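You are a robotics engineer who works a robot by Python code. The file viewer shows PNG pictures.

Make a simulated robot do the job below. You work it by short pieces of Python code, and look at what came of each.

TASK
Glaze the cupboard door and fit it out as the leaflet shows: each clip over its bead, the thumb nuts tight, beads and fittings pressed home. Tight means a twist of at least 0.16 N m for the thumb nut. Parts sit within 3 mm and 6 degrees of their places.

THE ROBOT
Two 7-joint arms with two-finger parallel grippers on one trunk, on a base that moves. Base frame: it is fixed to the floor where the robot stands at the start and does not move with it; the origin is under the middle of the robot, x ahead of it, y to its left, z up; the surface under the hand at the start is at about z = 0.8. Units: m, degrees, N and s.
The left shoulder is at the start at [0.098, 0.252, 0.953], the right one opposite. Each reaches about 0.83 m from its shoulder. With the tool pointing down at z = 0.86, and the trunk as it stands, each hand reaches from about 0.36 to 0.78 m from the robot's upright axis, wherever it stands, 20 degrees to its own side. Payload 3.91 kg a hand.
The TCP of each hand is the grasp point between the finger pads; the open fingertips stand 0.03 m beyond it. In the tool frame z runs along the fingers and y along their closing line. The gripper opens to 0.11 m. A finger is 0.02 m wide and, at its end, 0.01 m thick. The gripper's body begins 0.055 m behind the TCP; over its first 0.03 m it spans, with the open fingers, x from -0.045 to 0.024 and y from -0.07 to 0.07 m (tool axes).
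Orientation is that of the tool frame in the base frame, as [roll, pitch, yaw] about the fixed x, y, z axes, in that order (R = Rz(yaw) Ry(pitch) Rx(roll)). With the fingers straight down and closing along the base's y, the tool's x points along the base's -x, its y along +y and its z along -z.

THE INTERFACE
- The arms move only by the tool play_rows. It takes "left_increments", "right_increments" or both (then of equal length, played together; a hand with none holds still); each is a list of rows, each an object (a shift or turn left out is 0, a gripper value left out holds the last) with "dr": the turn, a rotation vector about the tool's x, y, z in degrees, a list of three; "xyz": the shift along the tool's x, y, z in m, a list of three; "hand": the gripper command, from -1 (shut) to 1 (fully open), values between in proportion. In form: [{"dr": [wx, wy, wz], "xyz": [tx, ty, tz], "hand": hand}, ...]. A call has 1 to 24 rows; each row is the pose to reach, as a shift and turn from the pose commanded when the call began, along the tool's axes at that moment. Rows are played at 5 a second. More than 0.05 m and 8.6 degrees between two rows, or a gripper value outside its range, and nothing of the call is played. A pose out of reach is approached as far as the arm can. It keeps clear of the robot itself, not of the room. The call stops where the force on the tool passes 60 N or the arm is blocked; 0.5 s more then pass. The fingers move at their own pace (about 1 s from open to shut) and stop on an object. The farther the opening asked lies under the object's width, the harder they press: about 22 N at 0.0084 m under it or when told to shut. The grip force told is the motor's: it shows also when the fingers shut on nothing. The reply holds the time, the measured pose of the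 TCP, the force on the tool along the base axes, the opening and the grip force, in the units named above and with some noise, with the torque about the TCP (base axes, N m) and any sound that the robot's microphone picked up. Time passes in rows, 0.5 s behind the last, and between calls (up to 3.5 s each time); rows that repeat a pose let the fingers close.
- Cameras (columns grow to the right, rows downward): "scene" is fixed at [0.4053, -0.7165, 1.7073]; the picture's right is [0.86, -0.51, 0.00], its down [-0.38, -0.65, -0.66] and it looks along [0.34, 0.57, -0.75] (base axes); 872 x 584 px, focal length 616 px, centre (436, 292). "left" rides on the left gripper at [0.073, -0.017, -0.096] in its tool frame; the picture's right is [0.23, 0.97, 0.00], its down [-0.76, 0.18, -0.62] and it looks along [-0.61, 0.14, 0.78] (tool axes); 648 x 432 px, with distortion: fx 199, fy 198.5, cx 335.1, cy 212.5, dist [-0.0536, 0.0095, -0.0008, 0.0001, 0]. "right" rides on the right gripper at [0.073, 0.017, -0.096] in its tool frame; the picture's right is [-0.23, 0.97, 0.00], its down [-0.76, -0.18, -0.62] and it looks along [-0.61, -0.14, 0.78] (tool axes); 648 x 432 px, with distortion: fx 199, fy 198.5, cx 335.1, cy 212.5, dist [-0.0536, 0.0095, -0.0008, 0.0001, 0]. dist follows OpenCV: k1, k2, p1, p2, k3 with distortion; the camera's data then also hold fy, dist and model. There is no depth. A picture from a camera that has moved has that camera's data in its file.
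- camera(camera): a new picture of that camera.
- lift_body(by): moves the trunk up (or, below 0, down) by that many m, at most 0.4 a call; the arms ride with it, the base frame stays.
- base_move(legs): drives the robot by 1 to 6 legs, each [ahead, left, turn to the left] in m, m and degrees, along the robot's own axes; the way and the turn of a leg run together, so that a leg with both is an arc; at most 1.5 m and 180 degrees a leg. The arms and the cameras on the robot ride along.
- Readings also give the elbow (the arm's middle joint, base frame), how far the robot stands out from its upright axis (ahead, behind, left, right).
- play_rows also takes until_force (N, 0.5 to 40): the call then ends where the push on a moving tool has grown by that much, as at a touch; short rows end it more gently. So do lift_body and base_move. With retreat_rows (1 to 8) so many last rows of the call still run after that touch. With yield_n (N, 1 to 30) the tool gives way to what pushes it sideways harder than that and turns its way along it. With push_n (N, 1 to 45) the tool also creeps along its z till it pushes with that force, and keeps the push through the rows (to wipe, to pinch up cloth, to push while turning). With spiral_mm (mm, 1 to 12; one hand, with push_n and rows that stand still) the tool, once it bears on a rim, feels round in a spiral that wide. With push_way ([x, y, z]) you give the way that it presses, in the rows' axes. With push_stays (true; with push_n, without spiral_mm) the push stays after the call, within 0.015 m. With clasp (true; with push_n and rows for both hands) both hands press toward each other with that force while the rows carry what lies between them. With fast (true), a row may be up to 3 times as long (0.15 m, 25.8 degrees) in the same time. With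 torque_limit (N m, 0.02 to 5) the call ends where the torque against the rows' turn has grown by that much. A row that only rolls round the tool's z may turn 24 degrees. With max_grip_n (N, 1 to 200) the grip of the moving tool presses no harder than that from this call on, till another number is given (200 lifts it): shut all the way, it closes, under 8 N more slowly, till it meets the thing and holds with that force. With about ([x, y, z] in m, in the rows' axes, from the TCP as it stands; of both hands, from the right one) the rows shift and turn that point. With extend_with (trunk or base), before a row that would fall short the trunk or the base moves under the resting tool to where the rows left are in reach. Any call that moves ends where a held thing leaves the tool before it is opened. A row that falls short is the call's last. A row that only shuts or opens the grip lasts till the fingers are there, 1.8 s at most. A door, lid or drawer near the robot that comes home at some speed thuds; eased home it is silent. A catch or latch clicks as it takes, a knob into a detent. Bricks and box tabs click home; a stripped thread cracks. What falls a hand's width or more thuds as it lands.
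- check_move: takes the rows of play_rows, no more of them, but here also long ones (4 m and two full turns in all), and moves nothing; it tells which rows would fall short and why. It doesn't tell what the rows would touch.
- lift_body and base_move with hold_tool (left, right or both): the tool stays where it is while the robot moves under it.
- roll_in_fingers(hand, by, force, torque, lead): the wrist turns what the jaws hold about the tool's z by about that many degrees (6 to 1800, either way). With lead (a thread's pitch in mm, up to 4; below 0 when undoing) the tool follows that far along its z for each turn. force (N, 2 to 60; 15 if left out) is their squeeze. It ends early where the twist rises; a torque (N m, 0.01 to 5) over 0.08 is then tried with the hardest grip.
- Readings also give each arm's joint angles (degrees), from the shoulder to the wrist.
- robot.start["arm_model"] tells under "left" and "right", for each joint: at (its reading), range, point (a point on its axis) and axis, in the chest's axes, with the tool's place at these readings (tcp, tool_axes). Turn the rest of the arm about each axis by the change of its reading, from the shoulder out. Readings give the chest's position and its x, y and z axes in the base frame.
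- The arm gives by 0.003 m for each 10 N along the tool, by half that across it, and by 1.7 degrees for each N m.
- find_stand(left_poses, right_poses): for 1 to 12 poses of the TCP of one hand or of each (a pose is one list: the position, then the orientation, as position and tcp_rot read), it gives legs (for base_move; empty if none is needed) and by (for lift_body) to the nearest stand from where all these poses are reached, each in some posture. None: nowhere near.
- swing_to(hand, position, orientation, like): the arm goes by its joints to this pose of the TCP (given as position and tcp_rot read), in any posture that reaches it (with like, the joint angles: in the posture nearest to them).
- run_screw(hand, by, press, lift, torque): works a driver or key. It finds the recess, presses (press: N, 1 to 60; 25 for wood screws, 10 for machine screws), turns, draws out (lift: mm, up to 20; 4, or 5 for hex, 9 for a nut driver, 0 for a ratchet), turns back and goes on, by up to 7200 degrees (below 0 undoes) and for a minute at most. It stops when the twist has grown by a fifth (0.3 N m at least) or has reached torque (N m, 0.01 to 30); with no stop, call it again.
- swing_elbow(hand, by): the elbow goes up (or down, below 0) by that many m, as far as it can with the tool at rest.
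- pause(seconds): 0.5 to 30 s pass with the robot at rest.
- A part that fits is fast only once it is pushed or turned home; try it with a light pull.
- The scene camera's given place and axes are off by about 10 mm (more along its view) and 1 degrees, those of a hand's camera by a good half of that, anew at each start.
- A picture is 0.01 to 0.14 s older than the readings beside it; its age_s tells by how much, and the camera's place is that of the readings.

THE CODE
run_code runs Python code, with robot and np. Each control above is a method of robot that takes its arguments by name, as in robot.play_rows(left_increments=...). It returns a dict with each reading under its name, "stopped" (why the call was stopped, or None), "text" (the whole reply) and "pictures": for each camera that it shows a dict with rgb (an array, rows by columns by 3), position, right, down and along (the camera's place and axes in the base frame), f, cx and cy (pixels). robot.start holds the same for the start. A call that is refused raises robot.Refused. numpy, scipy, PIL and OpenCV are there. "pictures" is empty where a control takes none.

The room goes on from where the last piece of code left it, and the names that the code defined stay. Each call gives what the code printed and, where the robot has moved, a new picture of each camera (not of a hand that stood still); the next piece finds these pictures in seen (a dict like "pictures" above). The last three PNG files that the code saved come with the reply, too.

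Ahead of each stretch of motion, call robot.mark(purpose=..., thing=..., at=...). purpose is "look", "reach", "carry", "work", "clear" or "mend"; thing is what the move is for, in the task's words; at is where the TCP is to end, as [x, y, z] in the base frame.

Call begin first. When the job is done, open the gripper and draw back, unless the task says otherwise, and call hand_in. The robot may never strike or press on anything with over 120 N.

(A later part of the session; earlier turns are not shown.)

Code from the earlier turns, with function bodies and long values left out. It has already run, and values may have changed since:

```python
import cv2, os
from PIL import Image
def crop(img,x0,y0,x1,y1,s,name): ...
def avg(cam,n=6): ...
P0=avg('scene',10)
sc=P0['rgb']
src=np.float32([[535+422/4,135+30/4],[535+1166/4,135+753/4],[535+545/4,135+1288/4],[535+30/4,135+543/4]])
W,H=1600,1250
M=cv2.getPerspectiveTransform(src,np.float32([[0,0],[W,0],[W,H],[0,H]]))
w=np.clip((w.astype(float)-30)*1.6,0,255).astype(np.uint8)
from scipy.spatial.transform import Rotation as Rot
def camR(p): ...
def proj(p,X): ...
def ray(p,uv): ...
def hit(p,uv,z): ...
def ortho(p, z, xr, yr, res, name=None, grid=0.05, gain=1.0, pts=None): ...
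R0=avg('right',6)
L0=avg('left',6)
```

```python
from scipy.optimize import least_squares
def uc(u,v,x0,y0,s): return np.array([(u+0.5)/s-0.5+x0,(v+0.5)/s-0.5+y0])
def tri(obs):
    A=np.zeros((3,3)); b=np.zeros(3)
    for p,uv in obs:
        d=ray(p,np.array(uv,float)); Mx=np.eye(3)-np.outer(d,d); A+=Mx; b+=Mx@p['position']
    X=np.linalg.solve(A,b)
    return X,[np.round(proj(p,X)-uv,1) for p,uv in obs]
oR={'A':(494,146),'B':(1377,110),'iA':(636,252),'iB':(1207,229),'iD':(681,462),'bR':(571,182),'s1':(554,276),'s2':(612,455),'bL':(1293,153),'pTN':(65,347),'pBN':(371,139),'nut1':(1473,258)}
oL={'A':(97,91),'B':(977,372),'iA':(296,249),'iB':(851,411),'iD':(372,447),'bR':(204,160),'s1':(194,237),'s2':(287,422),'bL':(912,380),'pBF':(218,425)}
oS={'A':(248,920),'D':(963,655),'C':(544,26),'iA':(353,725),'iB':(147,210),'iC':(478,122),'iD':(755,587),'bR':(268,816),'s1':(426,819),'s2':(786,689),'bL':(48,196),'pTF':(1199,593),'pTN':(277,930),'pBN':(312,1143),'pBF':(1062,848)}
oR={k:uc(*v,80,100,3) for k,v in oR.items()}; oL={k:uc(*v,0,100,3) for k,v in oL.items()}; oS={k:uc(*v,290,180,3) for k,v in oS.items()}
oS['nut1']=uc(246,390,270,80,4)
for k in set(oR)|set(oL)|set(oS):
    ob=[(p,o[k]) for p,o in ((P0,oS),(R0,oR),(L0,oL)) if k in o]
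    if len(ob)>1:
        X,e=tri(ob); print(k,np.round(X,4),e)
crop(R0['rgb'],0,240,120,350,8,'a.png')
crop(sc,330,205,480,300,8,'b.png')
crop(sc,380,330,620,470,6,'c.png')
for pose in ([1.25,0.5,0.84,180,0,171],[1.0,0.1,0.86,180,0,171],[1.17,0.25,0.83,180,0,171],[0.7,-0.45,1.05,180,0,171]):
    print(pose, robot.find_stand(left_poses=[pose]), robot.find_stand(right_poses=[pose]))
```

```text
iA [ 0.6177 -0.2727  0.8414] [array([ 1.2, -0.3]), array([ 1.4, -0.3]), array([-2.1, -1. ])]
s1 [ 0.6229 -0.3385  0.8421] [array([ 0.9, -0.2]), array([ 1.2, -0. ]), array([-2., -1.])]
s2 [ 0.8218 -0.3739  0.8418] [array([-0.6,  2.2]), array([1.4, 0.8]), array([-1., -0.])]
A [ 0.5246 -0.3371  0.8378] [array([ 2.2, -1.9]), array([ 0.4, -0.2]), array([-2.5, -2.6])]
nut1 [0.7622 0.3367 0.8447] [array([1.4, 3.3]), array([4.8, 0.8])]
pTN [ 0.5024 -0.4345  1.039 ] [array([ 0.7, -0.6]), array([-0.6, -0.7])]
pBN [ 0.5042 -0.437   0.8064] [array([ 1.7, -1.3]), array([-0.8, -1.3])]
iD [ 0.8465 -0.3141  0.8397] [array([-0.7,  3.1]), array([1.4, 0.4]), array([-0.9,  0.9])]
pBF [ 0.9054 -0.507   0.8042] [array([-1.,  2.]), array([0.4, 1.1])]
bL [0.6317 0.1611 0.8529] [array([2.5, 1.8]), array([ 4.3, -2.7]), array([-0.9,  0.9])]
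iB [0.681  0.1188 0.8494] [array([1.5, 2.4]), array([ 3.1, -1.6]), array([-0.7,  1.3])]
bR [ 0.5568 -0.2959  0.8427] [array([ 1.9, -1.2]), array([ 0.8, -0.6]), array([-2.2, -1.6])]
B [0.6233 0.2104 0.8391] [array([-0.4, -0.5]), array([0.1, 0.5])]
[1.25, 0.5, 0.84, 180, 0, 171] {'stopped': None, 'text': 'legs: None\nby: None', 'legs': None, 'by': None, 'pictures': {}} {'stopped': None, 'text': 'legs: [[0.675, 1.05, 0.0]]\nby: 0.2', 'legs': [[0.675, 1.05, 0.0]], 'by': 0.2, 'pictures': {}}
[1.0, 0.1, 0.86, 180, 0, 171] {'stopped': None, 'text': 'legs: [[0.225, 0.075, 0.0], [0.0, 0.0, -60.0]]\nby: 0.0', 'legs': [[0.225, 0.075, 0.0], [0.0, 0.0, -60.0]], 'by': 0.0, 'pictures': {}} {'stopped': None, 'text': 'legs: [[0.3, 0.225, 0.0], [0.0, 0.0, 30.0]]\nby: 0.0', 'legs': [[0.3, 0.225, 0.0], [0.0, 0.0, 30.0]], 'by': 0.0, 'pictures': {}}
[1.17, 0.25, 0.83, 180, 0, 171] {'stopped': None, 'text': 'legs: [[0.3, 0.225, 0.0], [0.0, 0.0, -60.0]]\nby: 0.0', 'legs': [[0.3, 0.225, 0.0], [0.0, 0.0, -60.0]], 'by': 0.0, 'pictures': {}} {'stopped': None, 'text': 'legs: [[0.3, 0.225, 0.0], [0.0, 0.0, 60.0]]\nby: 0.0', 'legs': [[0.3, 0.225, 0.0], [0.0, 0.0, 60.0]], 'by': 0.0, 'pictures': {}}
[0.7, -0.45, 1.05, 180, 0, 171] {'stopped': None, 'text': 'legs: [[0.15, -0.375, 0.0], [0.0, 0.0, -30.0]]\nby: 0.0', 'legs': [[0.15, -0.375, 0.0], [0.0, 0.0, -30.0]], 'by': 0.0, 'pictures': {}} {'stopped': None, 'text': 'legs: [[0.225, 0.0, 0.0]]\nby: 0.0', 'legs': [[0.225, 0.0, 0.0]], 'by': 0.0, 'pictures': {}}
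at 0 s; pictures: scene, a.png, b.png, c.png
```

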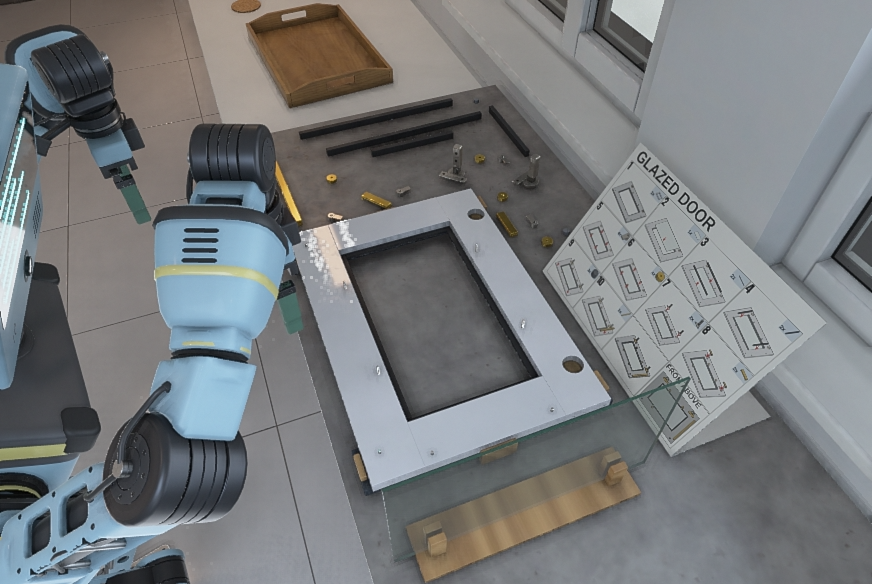

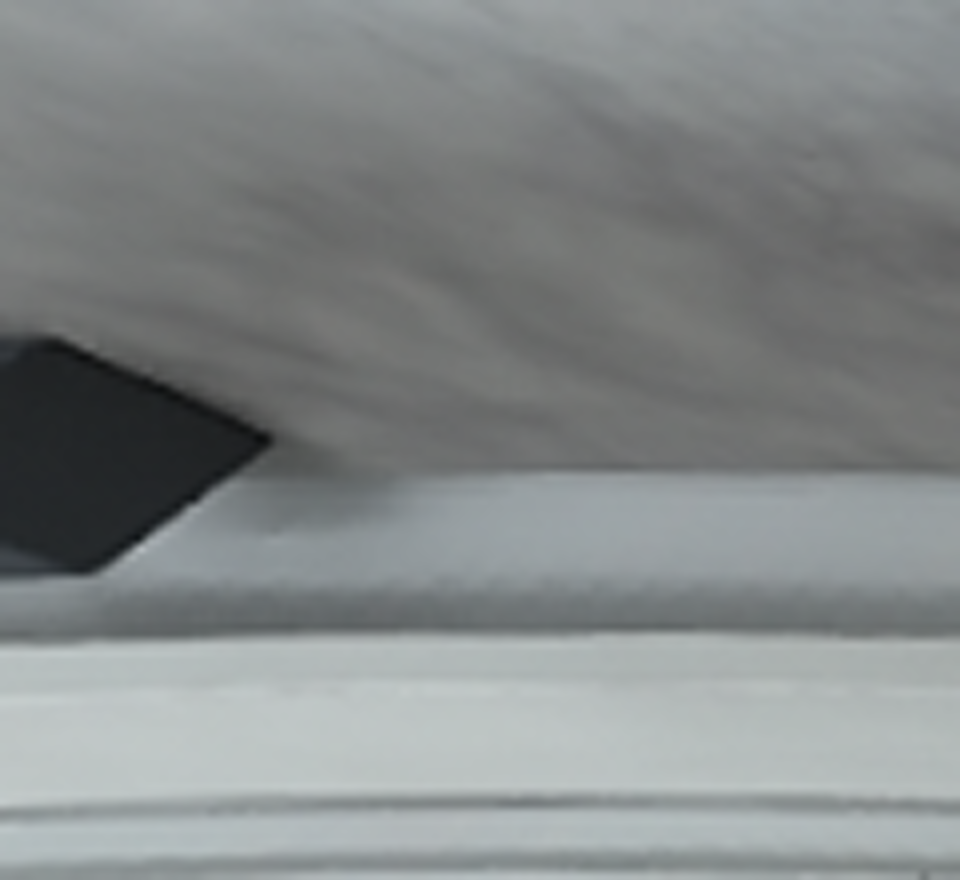

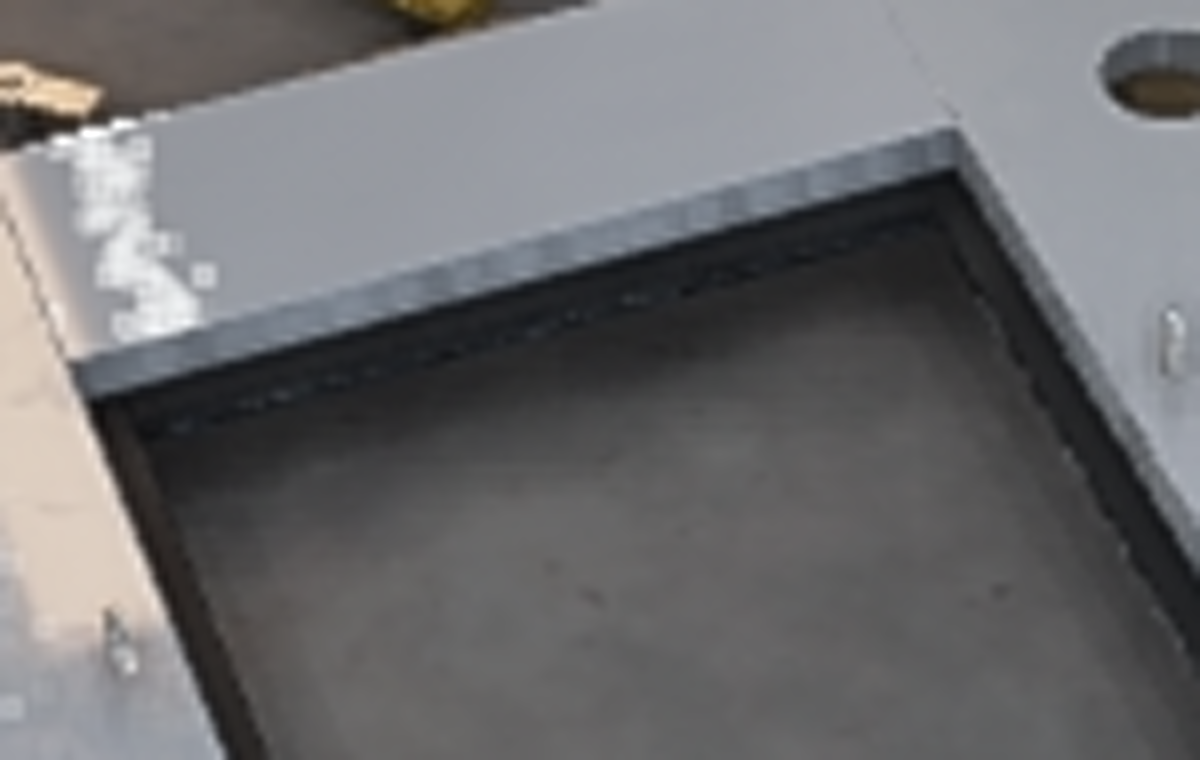

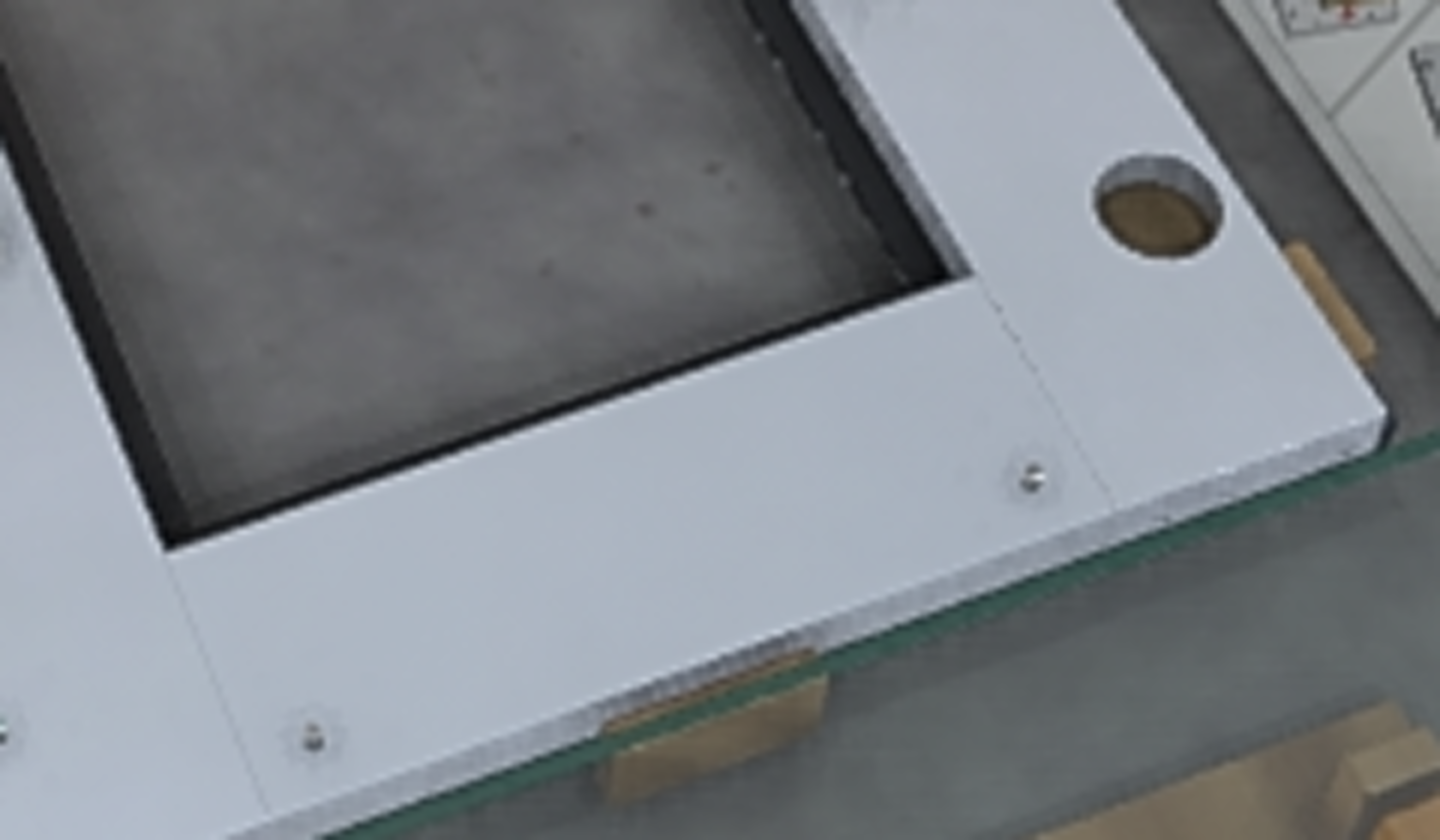

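```python
crop(sc,0,330,330,584,4,'a.png')
crop(sc,90,120,330,350,5,'b.png')
a=cv2.resize(R0['rgb'][140:310,130:560],None,fx=3.5,fy=3.5,interpolation=cv2.INTER_CUBIC)
b=cv2.resize(L0['rgb'][140:310,120:550],None,fx=3.5,fy=3.5,interpolation=cv2.INTER_CUBIC)
Image.fromarray(np.vstack([a,b])).save('c.png')
print(robot.start['text'])
def rpy2R(r): return Rot.from_euler('xyz',r,degrees=True).as_matrix()
def R2rpy(R): return Rot.from_matrix(R).as_euler('xyz',degrees=True)
st=robot.start
for h,p in (('right',R0),('left',L0)):
    T=np.array(st[h+'_position']); Rt=rpy2R(st[h+'_tcp_rot'])
    print(h,'cam in tool',Rt.T@(p['position']-T), camR(p)@Rt)
    for sy in (-1,1):
        for sx in (-1,1):
            X=T+Rt@np.array([sx*0.01,sy*0.055,0.03]); print(h,sx,sy,proj(p,X).round(1),proj(P0,X).round(1))
print([m for m in dir(robot) if not m.startswith('_')])
```

```text
time: 0.0
left_position: [0.3922, 0.1794, 1.085]
left_tcp_rot: [180.0, -0.1, -179.9]
left_contact_force: [0.4, -0.6, -1.1]
left_wrist_torque: [0.0, -0.03, 0.01]
left_opening: 0.1101
left_gripper_force: 0.1
left_joint angles: [165.6, 39.1, -76.7, 103.8, 130.7, -115.2, 78.0]
left_elbow: [0.3158, 0.4402, 1.1299]
right_position: [0.5036, -0.1558, 1.1113]
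right_tcp_rot: [179.9, 0.0, 180.0]
right_contact_force: [-0.5, 0.0, 0.5]
right_wrist_torque: [0.03, 0.0, 0.01]
right_opening: 0.11
right_gripper_force: 0.0
right_joint angles: [168.5, 25.8, -89.4, 75.6, -57.1, 115.2, -122.5]
right_elbow: [0.3371, -0.3683, 1.1546]
trunk travel left (down, up): [-0.212, 0.302]
robot x, y, heading: [-0.0031, -0.0037, -0.2]
stands out: [0.554, 0.323, 0.51, 0.438]
chest position: [0.0822, -0.0005, 0.9652]
chest axes: [[0.7851, 0.0, -0.6194], [0.0, 1.0, 0.0], [0.6194, 0.0, 0.7851]]
right cam in tool [ 0.0733      0.01836683 -0.09556809] [[-0.2276      0.97369764  0.00219943]
 [-0.7608     -0.1764103  -0.62450885]
 [-0.6078     -0.14396341  0.78104993]]
right -1 -1 [270.2 209.9] [308.3 327.2]
right 1 -1 [259.  189.3] [293.8 333.5]
right -1 1 [410.6 183. ] [277.3 273.4]
right 1 1 [410.6 157.6] [263.5 278.8]
left cam in tool [ 0.07179596 -0.01697501 -0.09517484] [[ 0.22789883  0.97369924  0.00139776]
 [-0.76092624  0.17897031 -0.62362902]
 [-0.60751223  0.14104229  0.78164088]]
left -1 -1 [258.1 181.2] [161.2 221. ]
left 1 -1 [258.1 155.4] [148.2 225.4]
left -1 1 [399.9 208.8] [144.2 182.8]
left 1 1 [411.3 187.9] [131.9 186.7]
['Refused', 'start']
at 0 s; pictures: a.png, b.png, c.png
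```

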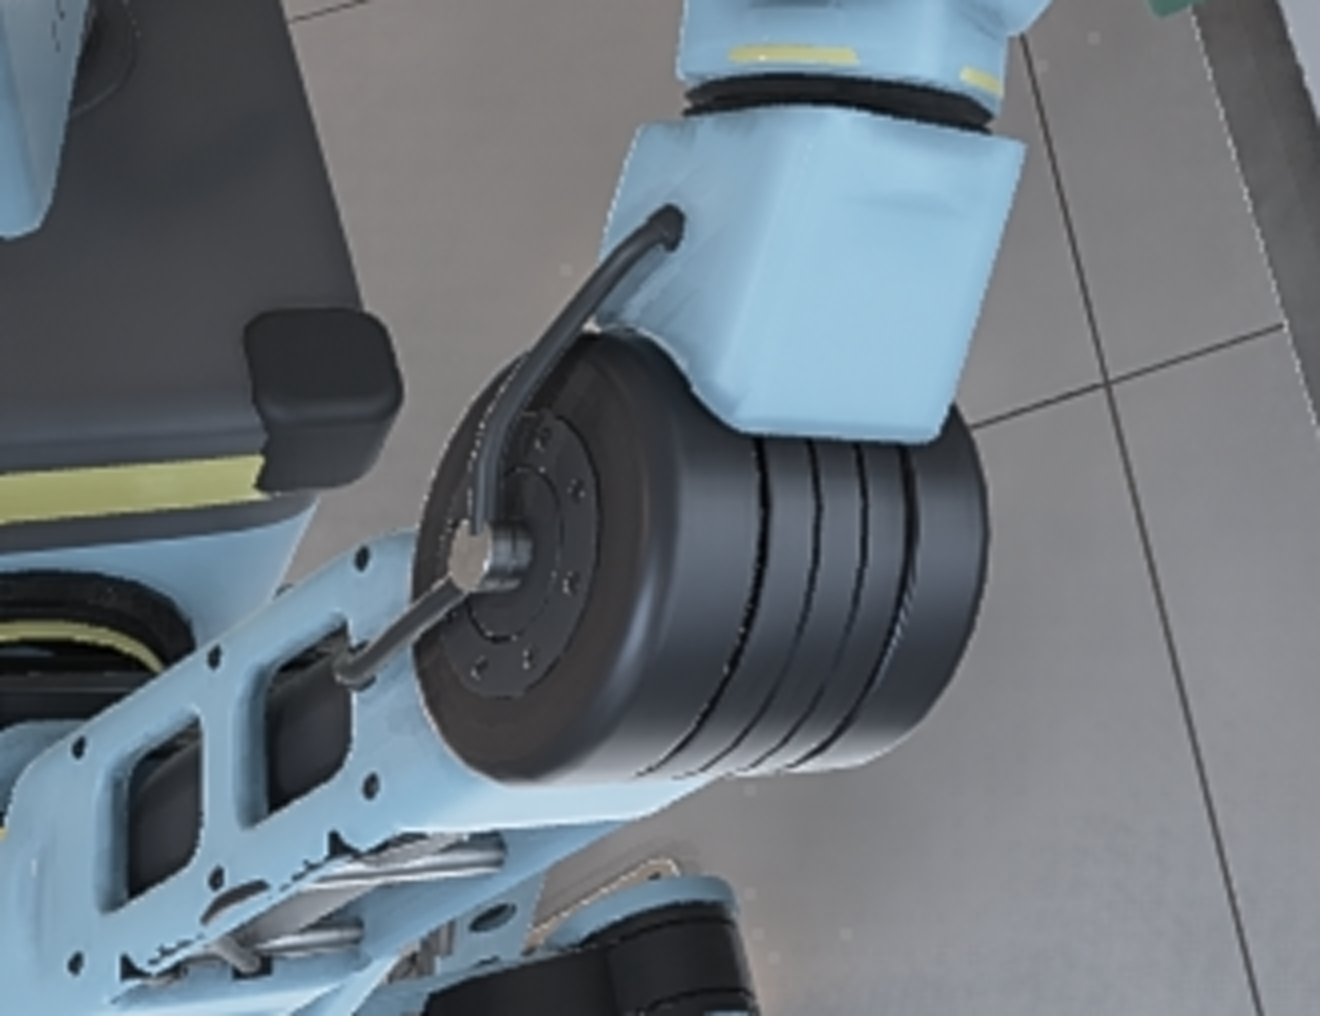

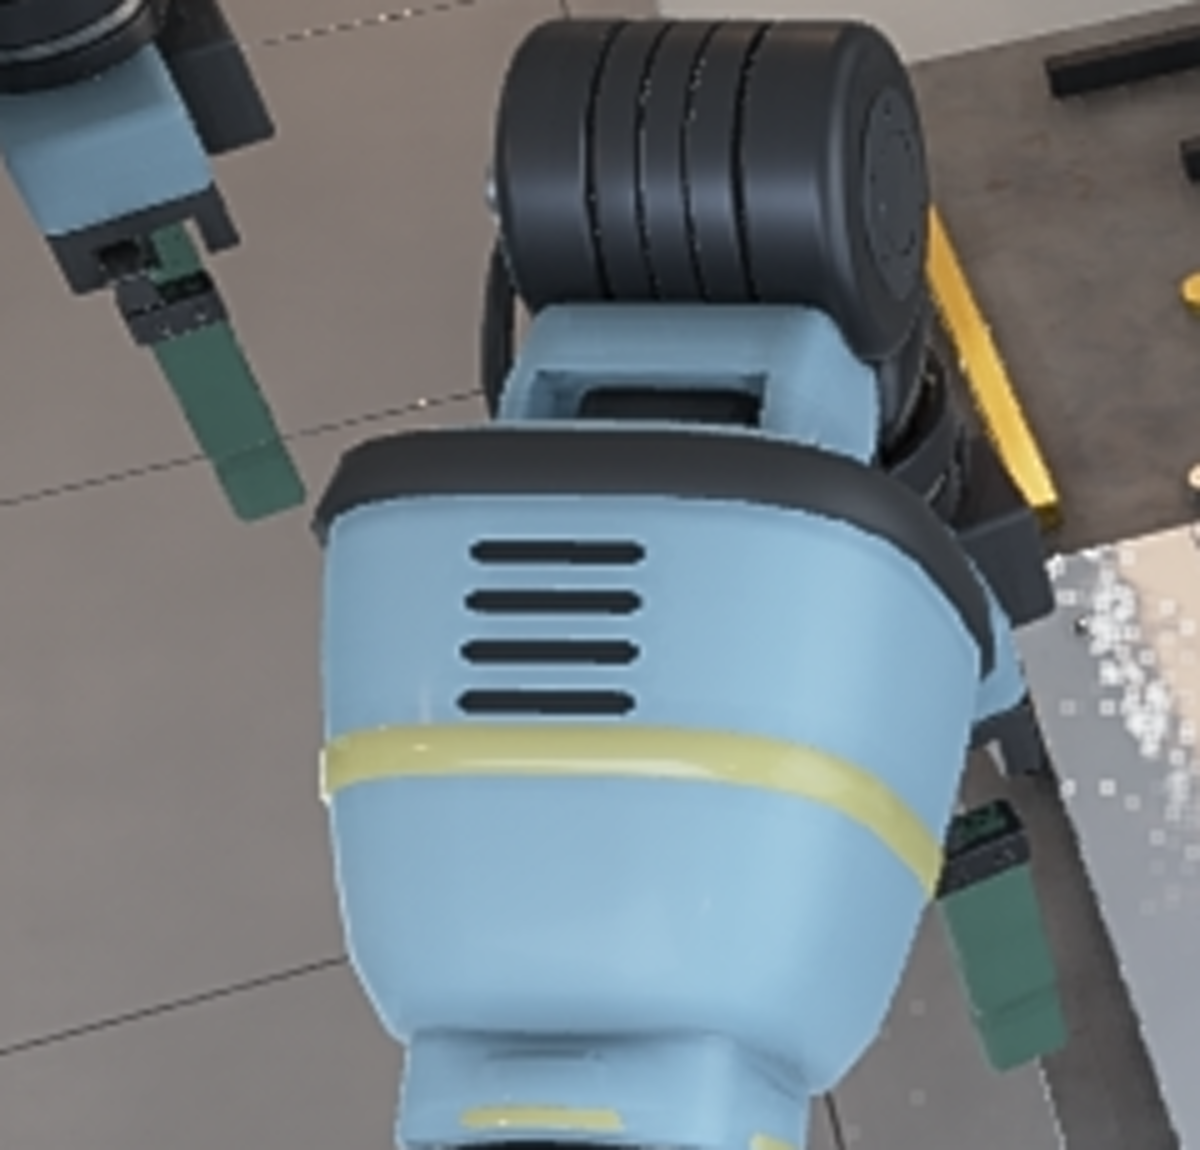

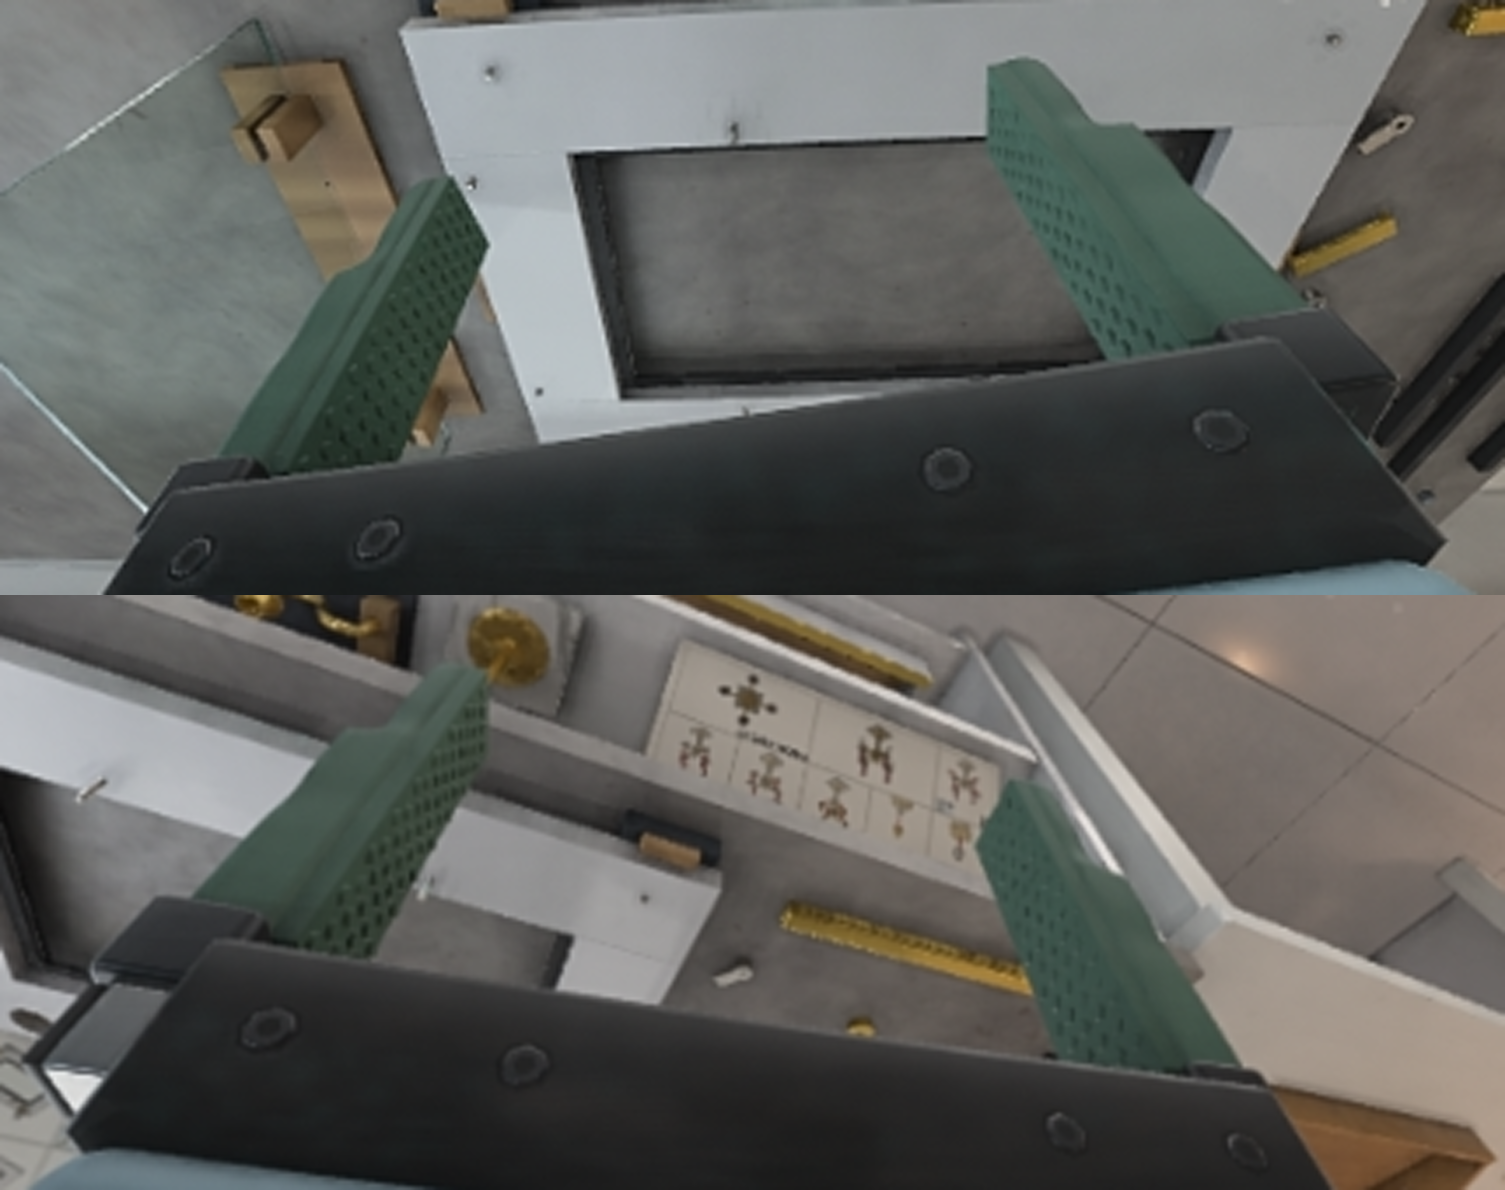

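```python
for z in (0.15,0.2,0.25,0.3,0.35,0.4):
    print(z,hit(P0,np.array([57,268.]),z).round(3),hit(P0,np.array([100,425.]),z).round(3),hit(P0,np.array([72,335.]),z).round(3),hit(P0,np.array([0,447.]),z).round(3))
for i in range(3):
    p=robot.camera(camera='right'); print(p['pictures']['right']['position'],p['pictures']['right']['along'],p.keys())
Tr=np.array(st['right_position']); Rr=rpy2R(st['right_tcp_rot'])
def row(T0,R0_,T,R,hand=None):
    d={'xyz':[float(a) for a in R0_.T@(np.array(T)-T0)],'dr':[float(a) for a in np.degrees(Rot.from_matrix(R0_.T@R).as_rotvec())]}
    if hand is not None: d['hand']=float(hand)
    return d
for x in (0.70,0.74,0.78,0.82,0.86,0.9):
    r=robot.check_move(right_increments=[row(Tr,Rr,[x,-0.25,0.84],rpy2R([180,0,180]))])
    print(x,r['text'])
print(r)
```

```text
0.15 [0.024 1.231 0.15 ] [0.03  0.515 0.15 ] [0.018 0.894 0.15 ] [-0.22   0.585  0.15 ]
0.2 [0.036 1.168 0.2  ] [0.042 0.476 0.2  ] [0.03  0.842 0.2  ] [-0.2    0.543  0.2  ]
0.25 [0.048 1.106 0.25 ] [0.054 0.436 0.25 ] [0.043 0.79  0.25 ] [-0.18   0.501  0.25 ]
0.3 [0.06  1.043 0.3  ] [0.066 0.397 0.3  ] [0.055 0.739 0.3  ] [-0.16   0.459  0.3  ]
0.35 [0.073 0.981 0.35 ] [0.079 0.357 0.35 ] [0.068 0.687 0.35 ] [-0.14   0.418  0.35 ]
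0.4 [0.085 0.918 0.4  ] [0.091 0.318 0.4  ] [0.08  0.635 0.4  ] [-0.12   0.376  0.4  ]
[ 0.4303 -0.1376  1.2069] [ 0.6078 -0.1426 -0.7813] dict_keys(['stopped', 'text', 'taken', 'pictures'])
[ 0.4303 -0.1376  1.2069] [ 0.6078 -0.1426 -0.7813] dict_keys(['stopped', 'text', 'taken', 'pictures'])
[ 0.4303 -0.1376  1.2069] [ 0.6078 -0.1426 -0.7813] dict_keys(['stopped', 'text', 'taken', 'pictures'])
0.7 every row is in reach
0.74 right hand would fall short: row 1 (row 1: joint 7 at its end (1 is at the shoulder); short by 0.005 m and 0.0 degrees; the last pose is in reach with the trunk moved by -0.05 m; with extend_with the robot looks for a place from which the rows are in reach)
0.78 right hand would fall short: row 1 (row 1: joint 7 at its end (1 is at the shoulder); short by 0.07 m and 0.0 degrees; no clear posture reaches the last pose from here; it does with the base 0.1 m ahead and 0.0 to the left; it does with the tool turned by [0.0, -30.0, 0.0] degrees about the base axes; with extend_with the robot looks for a place from which the rows are in reach)
0.82 right hand would fall short: row 1 (row 1: joint 7 at its end (1 is at the shoulder); short by 0.133 m and 0.0 degrees; no clear posture reaches the last pose from here; it does with the base 0.2 m ahead and 0.0 to the left; with extend_with the robot looks for a place from which the rows are in reach)
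0.86 right hand would fall short: row 1 (row 1: joint 7 at its end (1 is at the shoulder); short by 0.19 m and 0.0 degrees; no clear posture reaches the last pose from here; it does with the base 0.2 m ahead and 0.0 to the left; with extend_with the robot looks for a place from which the rows are in reach)
0.9 right hand would fall short: row 1 (row 1: joint 7 at its end (1 is at the shoulder); short by 0.241 m and 0.0 degrees; no clear posture reaches the last pose from here; it does with the base 0.3 m ahead and 0.0 to the left; with extend_with the robot looks for a place from which the rows are in reach)
{'stopped': None, 'text': 'right hand would fall short: row 1 (row 1: joint 7 at its end (1 is at the shoulder); short by 0.241 m and 0.0 degrees; no clear posture reaches the last pose from here; it does with the base 0.3 m ahead and 0.0 to the left; with extend_with the robot looks for a place from which the rows are in reach)', 'right hand would fall short': 'row 1 (row 1: joint 7 at its end (1 is at the shoulder); short by 0.241 m and 0.0 degrees; no clear posture reaches the last pose from here; it does with the base 0.3 m ahead and 0.0 to the left; with extend_with the robot looks for a place from which the rows are in reach)', 'pictures': {}}
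at 0 s; pictures: scene
```

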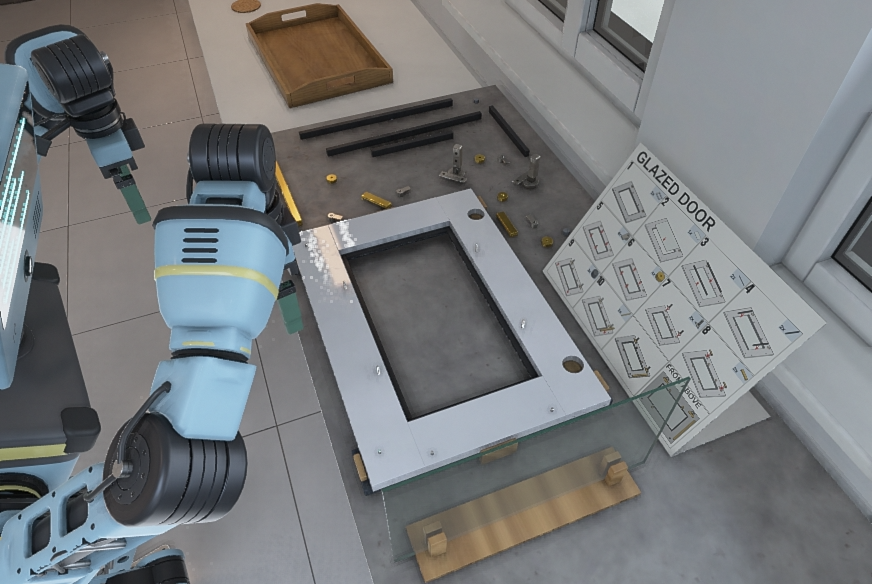

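```python
ortho(P0,0.0,(-0.6,1.4),(-1.0,1.6),0.002,'a.png',grid=0.2,gain=1.2)
ortho(L0,0.0,(-0.6,1.4),(-1.0,1.6),0.002,'b.png',grid=0.2,gain=1.2)
ortho(R0,0.0,(-0.6,1.4),(-1.0,1.6),0.002,'c.png',grid=0.2,gain=1.2)
```

```text
at 0 s; pictures: a.png, b.png, c.png
```

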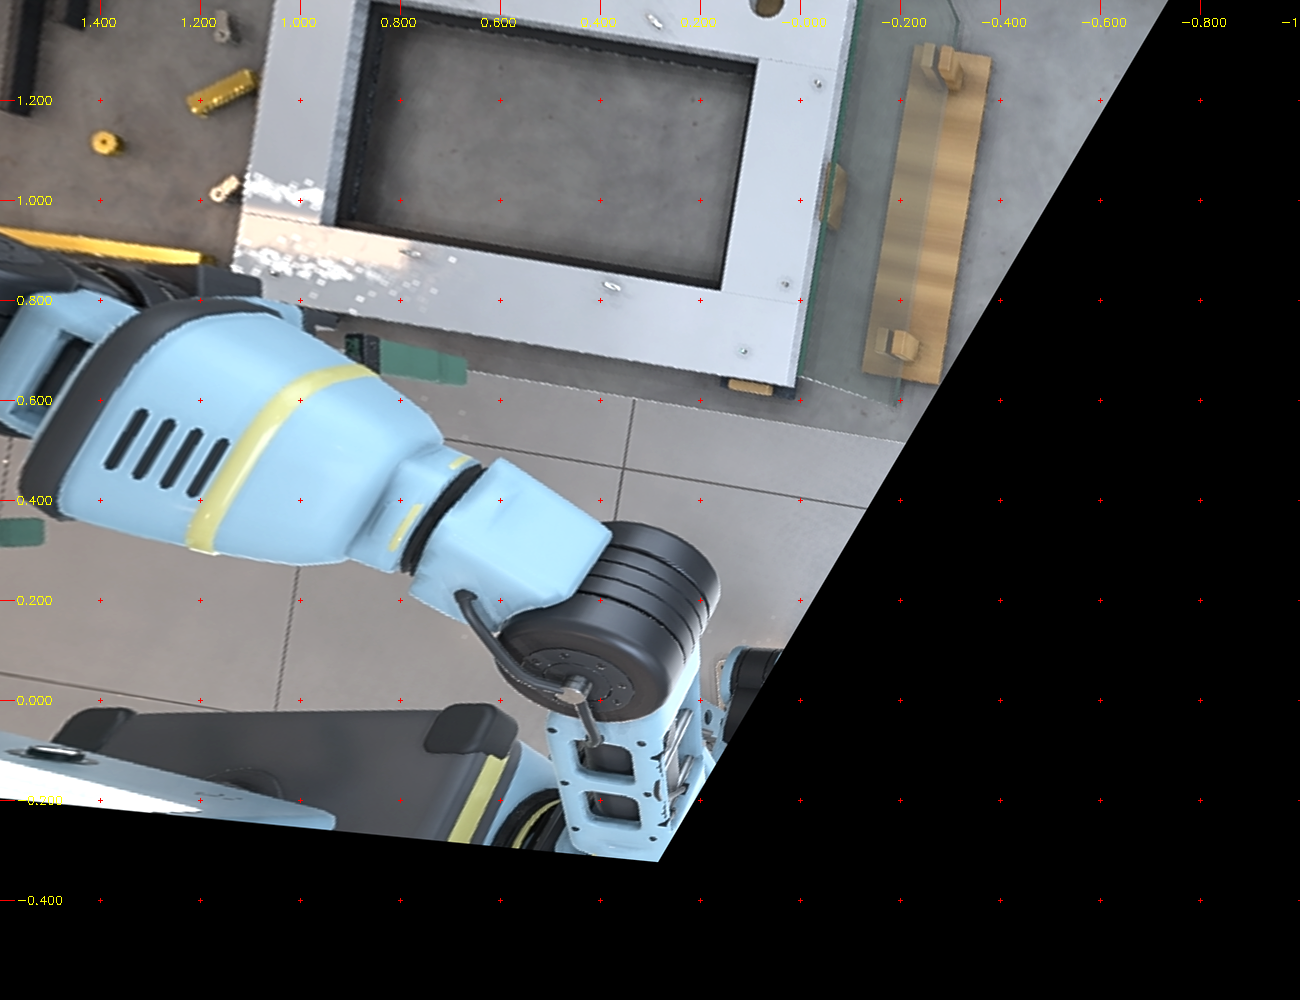

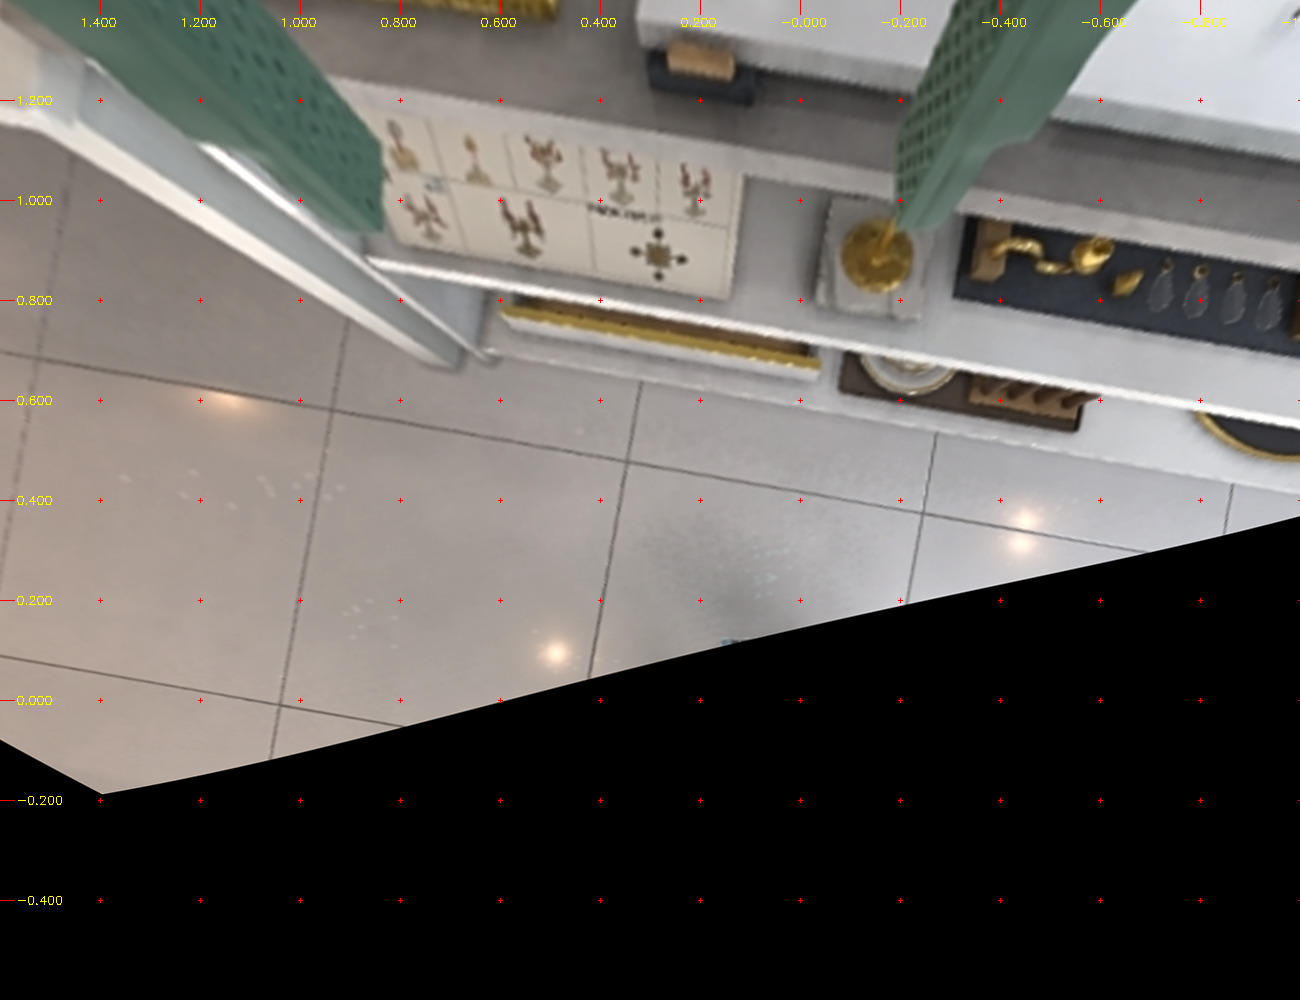

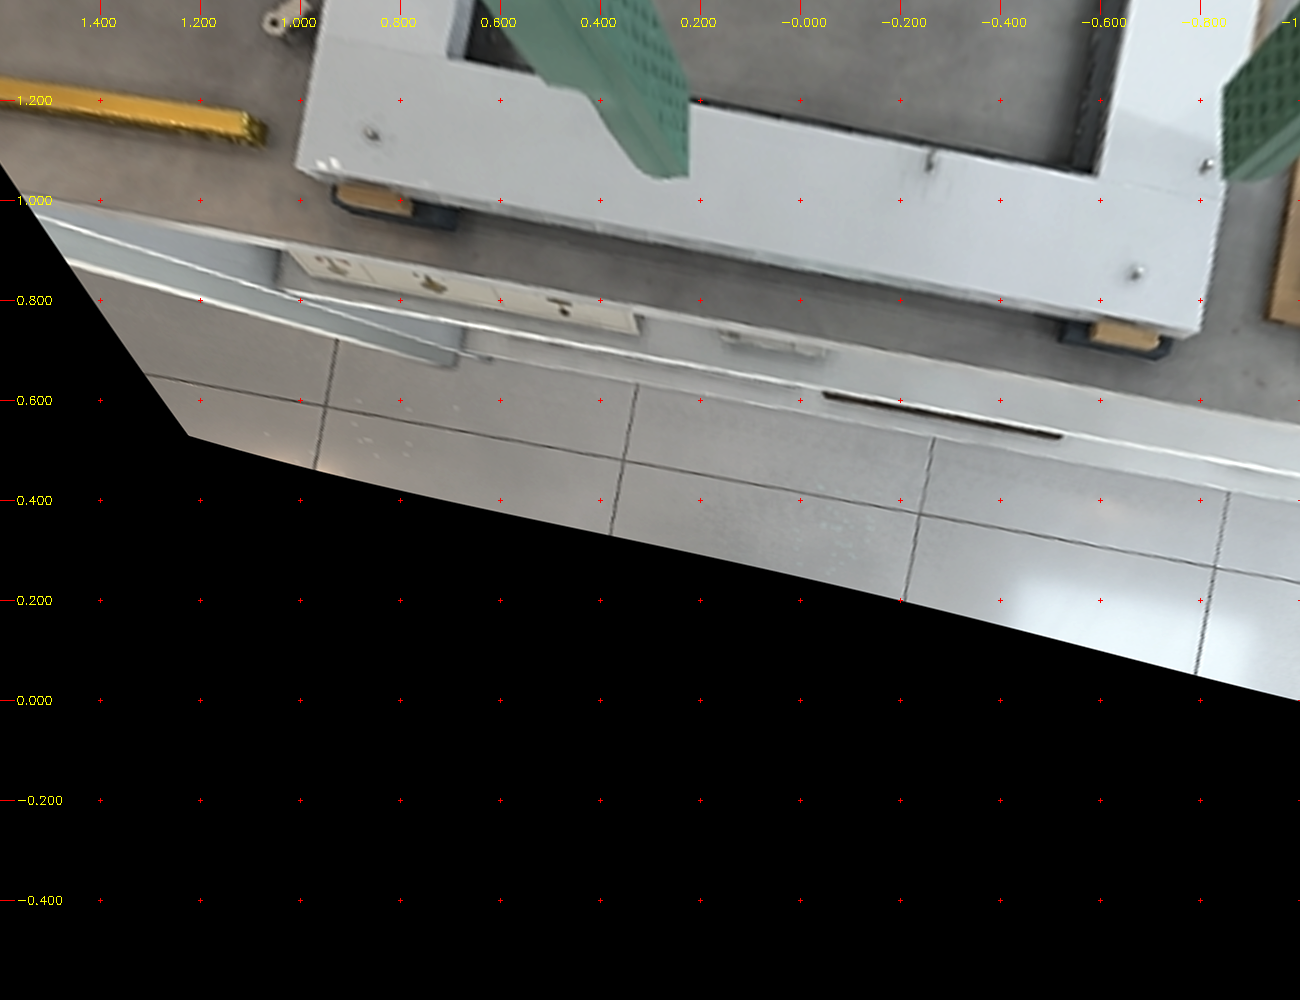

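```python
from scipy.ndimage import map_coordinates, gaussian_filter1d
CAL={'scene':np.zeros(6),'left':np.zeros(6),'right':np.zeros(6)}
def cor(p,cam=None,c=None):
    cam=cam or p['cam']; c=CAL[cam] if c is None else c
    Rc=camR(p); Rc=Rot.from_matrix(Rc).as_matrix(); q=dict(p)
    q['position']=np.array(p['position'])+Rc.T@c[:3]
    Rn=Rot.from_rotvec(c[3:]).as_matrix().T@Rc
    q['right'],q['down'],q['along']=Rn
    return q
P0['cam']='scene'; R0['cam']='right'; L0['cam']='left'
# door params: cx,cy,yaw,ztop,a(half depth),b(half length),c,d (inner halves)
DOOR=np.array([0.767,-0.093,np.radians(-9.7),0.838,0.196,0.282,0.116,0.202])
def D2W(q,D=None):
    D=DOOR if D is None else D; q=np.asarray(q,float); c,s=np.cos(D[2]),np.sin(D[2])
    return np.stack([D[0]+c*q[...,0]-s*q[...,1],D[1]+s*q[...,0]+c*q[...,1],D[3]+q[...,2]],-1)
def W2D(X,D=None):
    D=DOOR if D is None else D; X=np.asarray(X,float); c,s=np.cos(D[2]),np.sin(D[2]); x=X[...,0]-D[0]; y=X[...,1]-D[1]
    return np.stack([c*x+s*y,-s*x+c*y,X[...,2]-D[3]],-1)
def dpts(D):
    a,b,c,d=D[4:8]
    return {k:D2W([u,v,0],D) for k,(u,v) in {'A':(-a,-b),'B':(-a,b),'C':(a,b),'D':(a,-b),'iA':(-c,-d),'iB':(-c,d),'iC':(c,d),'iD':(c,-d)}.items()}
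PT=[] # (pic,name,uv,sigma)
for p,o in ((P0,oS),(R0,oR),(L0,oL)):
    for k,uv in o.items(): PT.append((p,k,uv,0.7))
# floor crossings from the floor views
def back(p,x,y): return proj(p,np.array([x,y,0.]))
for nm,lst in {'f1':[(P0,(622,468)),(L0,(628,461)),(R0,(624,460))],'f2':[(L0,(332,409)),(R0,(325,406))],'f3':[(L0,(924,513)),(R0,(920,514))],'f4':[(P0,(277,706)),(L0,(280,705))]}.items():
    for p,(c,r) in lst: PT.append((p,nm,back(p,1.4-r*0.002,1.6-c*0.002),0.7))
FIX=[] # (pic, world point, uv, sigma)
def tcp_from_cam(p):
    s=1 if p['cam']=='right' else -1
    Rc=Rot.from_matrix(camR(p)).as_matrix()
    Rct=Rot.from_matrix(np.array([[-0.2277*s,0.9737,0.0],[-0.7609,-0.1778*s,-0.6240],[-0.6076,-0.1421*s,0.7814]])).as_matrix()
    Rt=Rc.T@Rct
    return np.array(p['position'])-Rt@np.array([0.0725,0.0175*s,-0.096]),Rt
for p in (R0,L0):
    T,Rt=tcp_from_cam(p); print(T.round(4),R2rpy(Rt).round(2))
Tr0,Rr0=tcp_from_cam(R0); Tl0,Rl0=tcp_from_cam(L0)
for (sx,sy),uv in {(1,-1):(453,177),(-1,-1):(490,245),(1,1):(988,66),(-1,1):(987,152)}.items():
    FIX.append((R0,Tr0+Rr0@np.array([sx*0.01,sy*0.055,0.03]),uc(*uv,130,140,3.5),1.2))
for (sx,sy),uv in {(1,-1):(487,76),(-1,-1):(488,165),(1,1):(1010,187),(-1,1):(977,250)}.items():
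    FIX.append((L0,Tl0+Rl0@np.array([sx*0.01,sy*0.055,0.03]),uc(*uv,120,140,3.5),1.2))
for (T,Rt),lst in (((Tl0,Rl0),{-1:(304,499),1:(245,522)}),((Tr0,Rr0),{-1:(1067,1046),1:(1002,1073)})):
    for sx,uv in lst.items(): FIX.append((P0,T+Rt@np.array([sx*0.01,-0.062,0.03]),uc(*uv,90,120,5),2.0))
EDG=[] # (pic,(n0,n1),uv array,sigma)
PTS={}
def BA(verbose=True):
    global DOOR
    dn=set(dpts(DOOR)); names=sorted({k for p,k,uv,s in PT if k not in dn})
    names=[k for k in names if sum(1 for q in PT if q[1]==k)>1]
    X0=[]
    for k in names:
        X0.append(PTS[k] if k in PTS else tri([(cor(p),uv) for p,kk,uv,s in PT if kk==k])[0])
    x0=np.concatenate([CAL['scene'],CAL['left'],CAL['right'],DOOR,np.ravel(X0)])
    def f(x,det=False):
        cal={'scene':x[:6],'left':x[6:12],'right':x[12:18]}; D=x[18:26]; P=dict(zip(names,x[26:].reshape(-1,3))); P.update(dpts(D))
        cache={}
        def C(p):
            if id(p) not in cache: cache[id(p)]=cor(p,c=cal[p['cam']])
            return cache[id(p)]
        r=[];info=[]
        for p,k,uv,s in PT:
            if k in P: e=proj(C(p),P[k])-uv; r.append(e/s); info.append((p['cam'],k,e.round(1)))
        for p,X,uv,s in FIX: e=proj(C(p),X)-uv; r.append(e/s); info.append((p['cam'],'fix',e.round(1)))
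        for p,(a,b),rays,s in EDG:
            q=C(p); n=np.cross(P[a]-q['position'],P[b]-q['position']); n/=np.linalg.norm(n)
            e=(rays@camR(q))@n*p['f']; r.append(e/s); info.append((p['cam'],a+'-'+b,e.mean().round(2),e.std().round(2)))
        for k in names:
            if k[0]=='f': r.append([P[k][2]/0.001])
        for k,(D_,w) in KNOWN.items(): r.append([(D[k]-D_)/w])
        r+= [x[:3]/[0.008,0.008,0.015],x[3:6]/0.012,x[6:9]/0.004,x[9:12]/0.008,x[12:15]/0.004,x[15:18]/0.008]
        if det: return info
        return np.concatenate(r)
    s=least_squares(f,x0,loss='soft_l1',x_scale=0.001)
    x=s.x; CAL['scene'],CAL['left'],CAL['right']=x[:6],x[6:12],x[12:18]; DOOR=x[18:26]
    PTS.update(dict(zip(names,x[26:].reshape(-1,3))))
    sd=np.sqrt(np.diag(np.linalg.inv(s.jac.T@s.jac)))
    for k in CAL: print(k,(CAL[k][:3]*1000).round(1),np.degrees(CAL[k][3:]).round(2))
    print('door',DOOR.round(4),np.degrees(DOOR[2]).round(2),'sd',sd[18:26].round(4))
    if verbose:
        for k in names: print(k,PTS[k].round(4),W2D(PTS[k]).round(4))
        print(f(x,True))
KNOWN={}
BA()
```

```text
[ 0.5028 -0.1552  1.1109] [-1.7997e+02  1.0000e-02 -1.8000e+02]
[0.3929 0.1798 1.0841] [-1.7991e+02 -1.1000e-01 -1.7989e+02]
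scene [ 2.7  3.4 22.9] [-0.37  0.18  0.67]
left [ 1.5 -3.3 -2.6] [-0.15 -0.24  0.11]
right [ 0.7 -1.3  0.4] [ 0.02 -0.19 -0.38]
door [ 0.7672 -0.0999 -0.1746  0.8371  0.1976  0.2787  0.1157  0.2009] -10.0 sd [0.002  0.0016 0.0041 0.0019 0.0012 0.0013 0.0008 0.0011]
bL [0.6383 0.1611 0.8402] [-0.1723  0.2347  0.003 ]
bR [ 0.5569 -0.3     0.8401] [-0.1723 -0.2336  0.0029]
f1 [4.741e-01 3.432e-01 1.000e-04] [-0.3656  0.3855 -0.8371]
f2 [0.5816 0.9356 0.    ] [-0.3626  0.9876 -0.8371]
f3 [ 0.3704 -0.2483  0.    ] [-0.365  -0.215  -0.8371]
f4 [-0.0035  1.0393 -0.    ] [-0.9568  0.9881 -0.8371]
nut1 [0.7813 0.3617 0.8103] [-0.0663  0.4571 -0.0268]
pBF [ 0.8981 -0.51    0.8064] [ 0.2001 -0.3811 -0.0308]
pBN [ 0.5045 -0.438   0.8064] [-0.2    -0.3786 -0.0308]
pTN [ 0.5045 -0.437   1.0387] [-0.2001 -0.3775  0.2016]
s1 [ 0.6225 -0.3425  0.8403] [-0.1004 -0.264   0.0031]
s2 [ 0.8195 -0.3777  0.8409] [ 0.0997 -0.2644  0.0038]
[('scene', 'A', array([-0.1, -1. ])), ('scene', 'D', array([-0.4,  0.2])), ('scene', 'C', array([-0.1, -0.5])), ('scene', 'iA', array([0.5, 0.5])), ('scene', 'iB', array([0.1, 0.3])), ('scene', 'iC', array([ 0. , -0.1])), ('scene', 'iD', array([0.1, 0.3])), ('scene', 'bR', array([ 0.2, -0.2])), ('scene', 's1', array([0., 0.])), ('scene', 's2', array([-0.1,  0.1])), ('scene', 'bL', array([ 0.2, -0. ])), ('scene', 'pTN', array([-0.3,  0.3])), ('scene', 'pBN', array([ 0.5, -0.3])), ('scene', 'pBF', array([-0.1,  0.2])), ('scene', 'nut1', array([0.1, 0.3])), ('right', 'A', array([-0.2, -0. ])), ('right', 'B', array([ 0. , -0.1])), ('right', 'iA', array([ 0.2, -0.2])), ('right', 'iB', array([-0.4,  0.2])), ('right', 'iD', array([0.4, 0.2])), ('right', 'bR', array([-0.1, -0.4])), ('right', 's1', array([ 0.2, -0.1])), ('right', 's2', array([0.1, 0.4])), ('right', 'bL',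 array([ 0.1, -0.2])), ('right', 'pTN', array([0.2, 0.4])), ('right', 'pBN', array([-0.3, -1.2])), ('right', 'nut1', array([0.2, 0.1])), ('left', 'A', array([-0.2, -0.2])), ('left', 'B', array([-0.1, -0.1])), ('left', 'iA', array([-0.1, -0.4])), ('left', 'iB', array([0.4, 0.4])), ('left', 'iD', array([0.7, 0.6])), ('left', 'bR', array([-0.,  0.])), ('left', 's1', array([-0.1,  0. ])), ('left', 's2', array([ 0.1, -0.2])), ('left', 'bL', array([-0.1,  0. ])), ('left', 'pBF', array([0.1, 0.6])), ('scene', 'f1', array([ 1.5, -0.1])), ('left', 'f1', array([ 0.4, -0.7])), ('right', 'f1', array([ 0. , -0.4])), ('left', 'f2', array([ 0.5, -0.3])), ('right', 'f2', array([-0.1,  0.3])), ('left', 'f3', array([ 0.3, -0.2])), ('right', 'f3', array([-0.2,  0.3])), ('scene', 'f4', array([-3.7,  0.1])), ('left', 'f4', array([-0.4,  0.9])), ('right', 'fix', array([-0.1, -0.8])), ('right', 'fix', array([0.6, 0.4])), ('right', 'fix', array([-0.4, -0.3])), ('right', 'fix', array([-0.2,  0.7])), ('left', 'fix', array([0.1, 0.2])), ('left', 'fix', array([ 0. , -0.6])), ('left', 'fix', array([ 0.3, -0.9])), ('left', 'fix', array([-1.1,  1.2])), ('scene', 'fix', array([ 0.6, -0.5])), ('scene', 'fix', array([-1. , -0.4])), ('scene', 'fix', array([-0.7, -1.9])), ('scene', 'fix', array([-2.8, -0.6]))]
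at 0 s; pictures: none, as the robot has not moved
```

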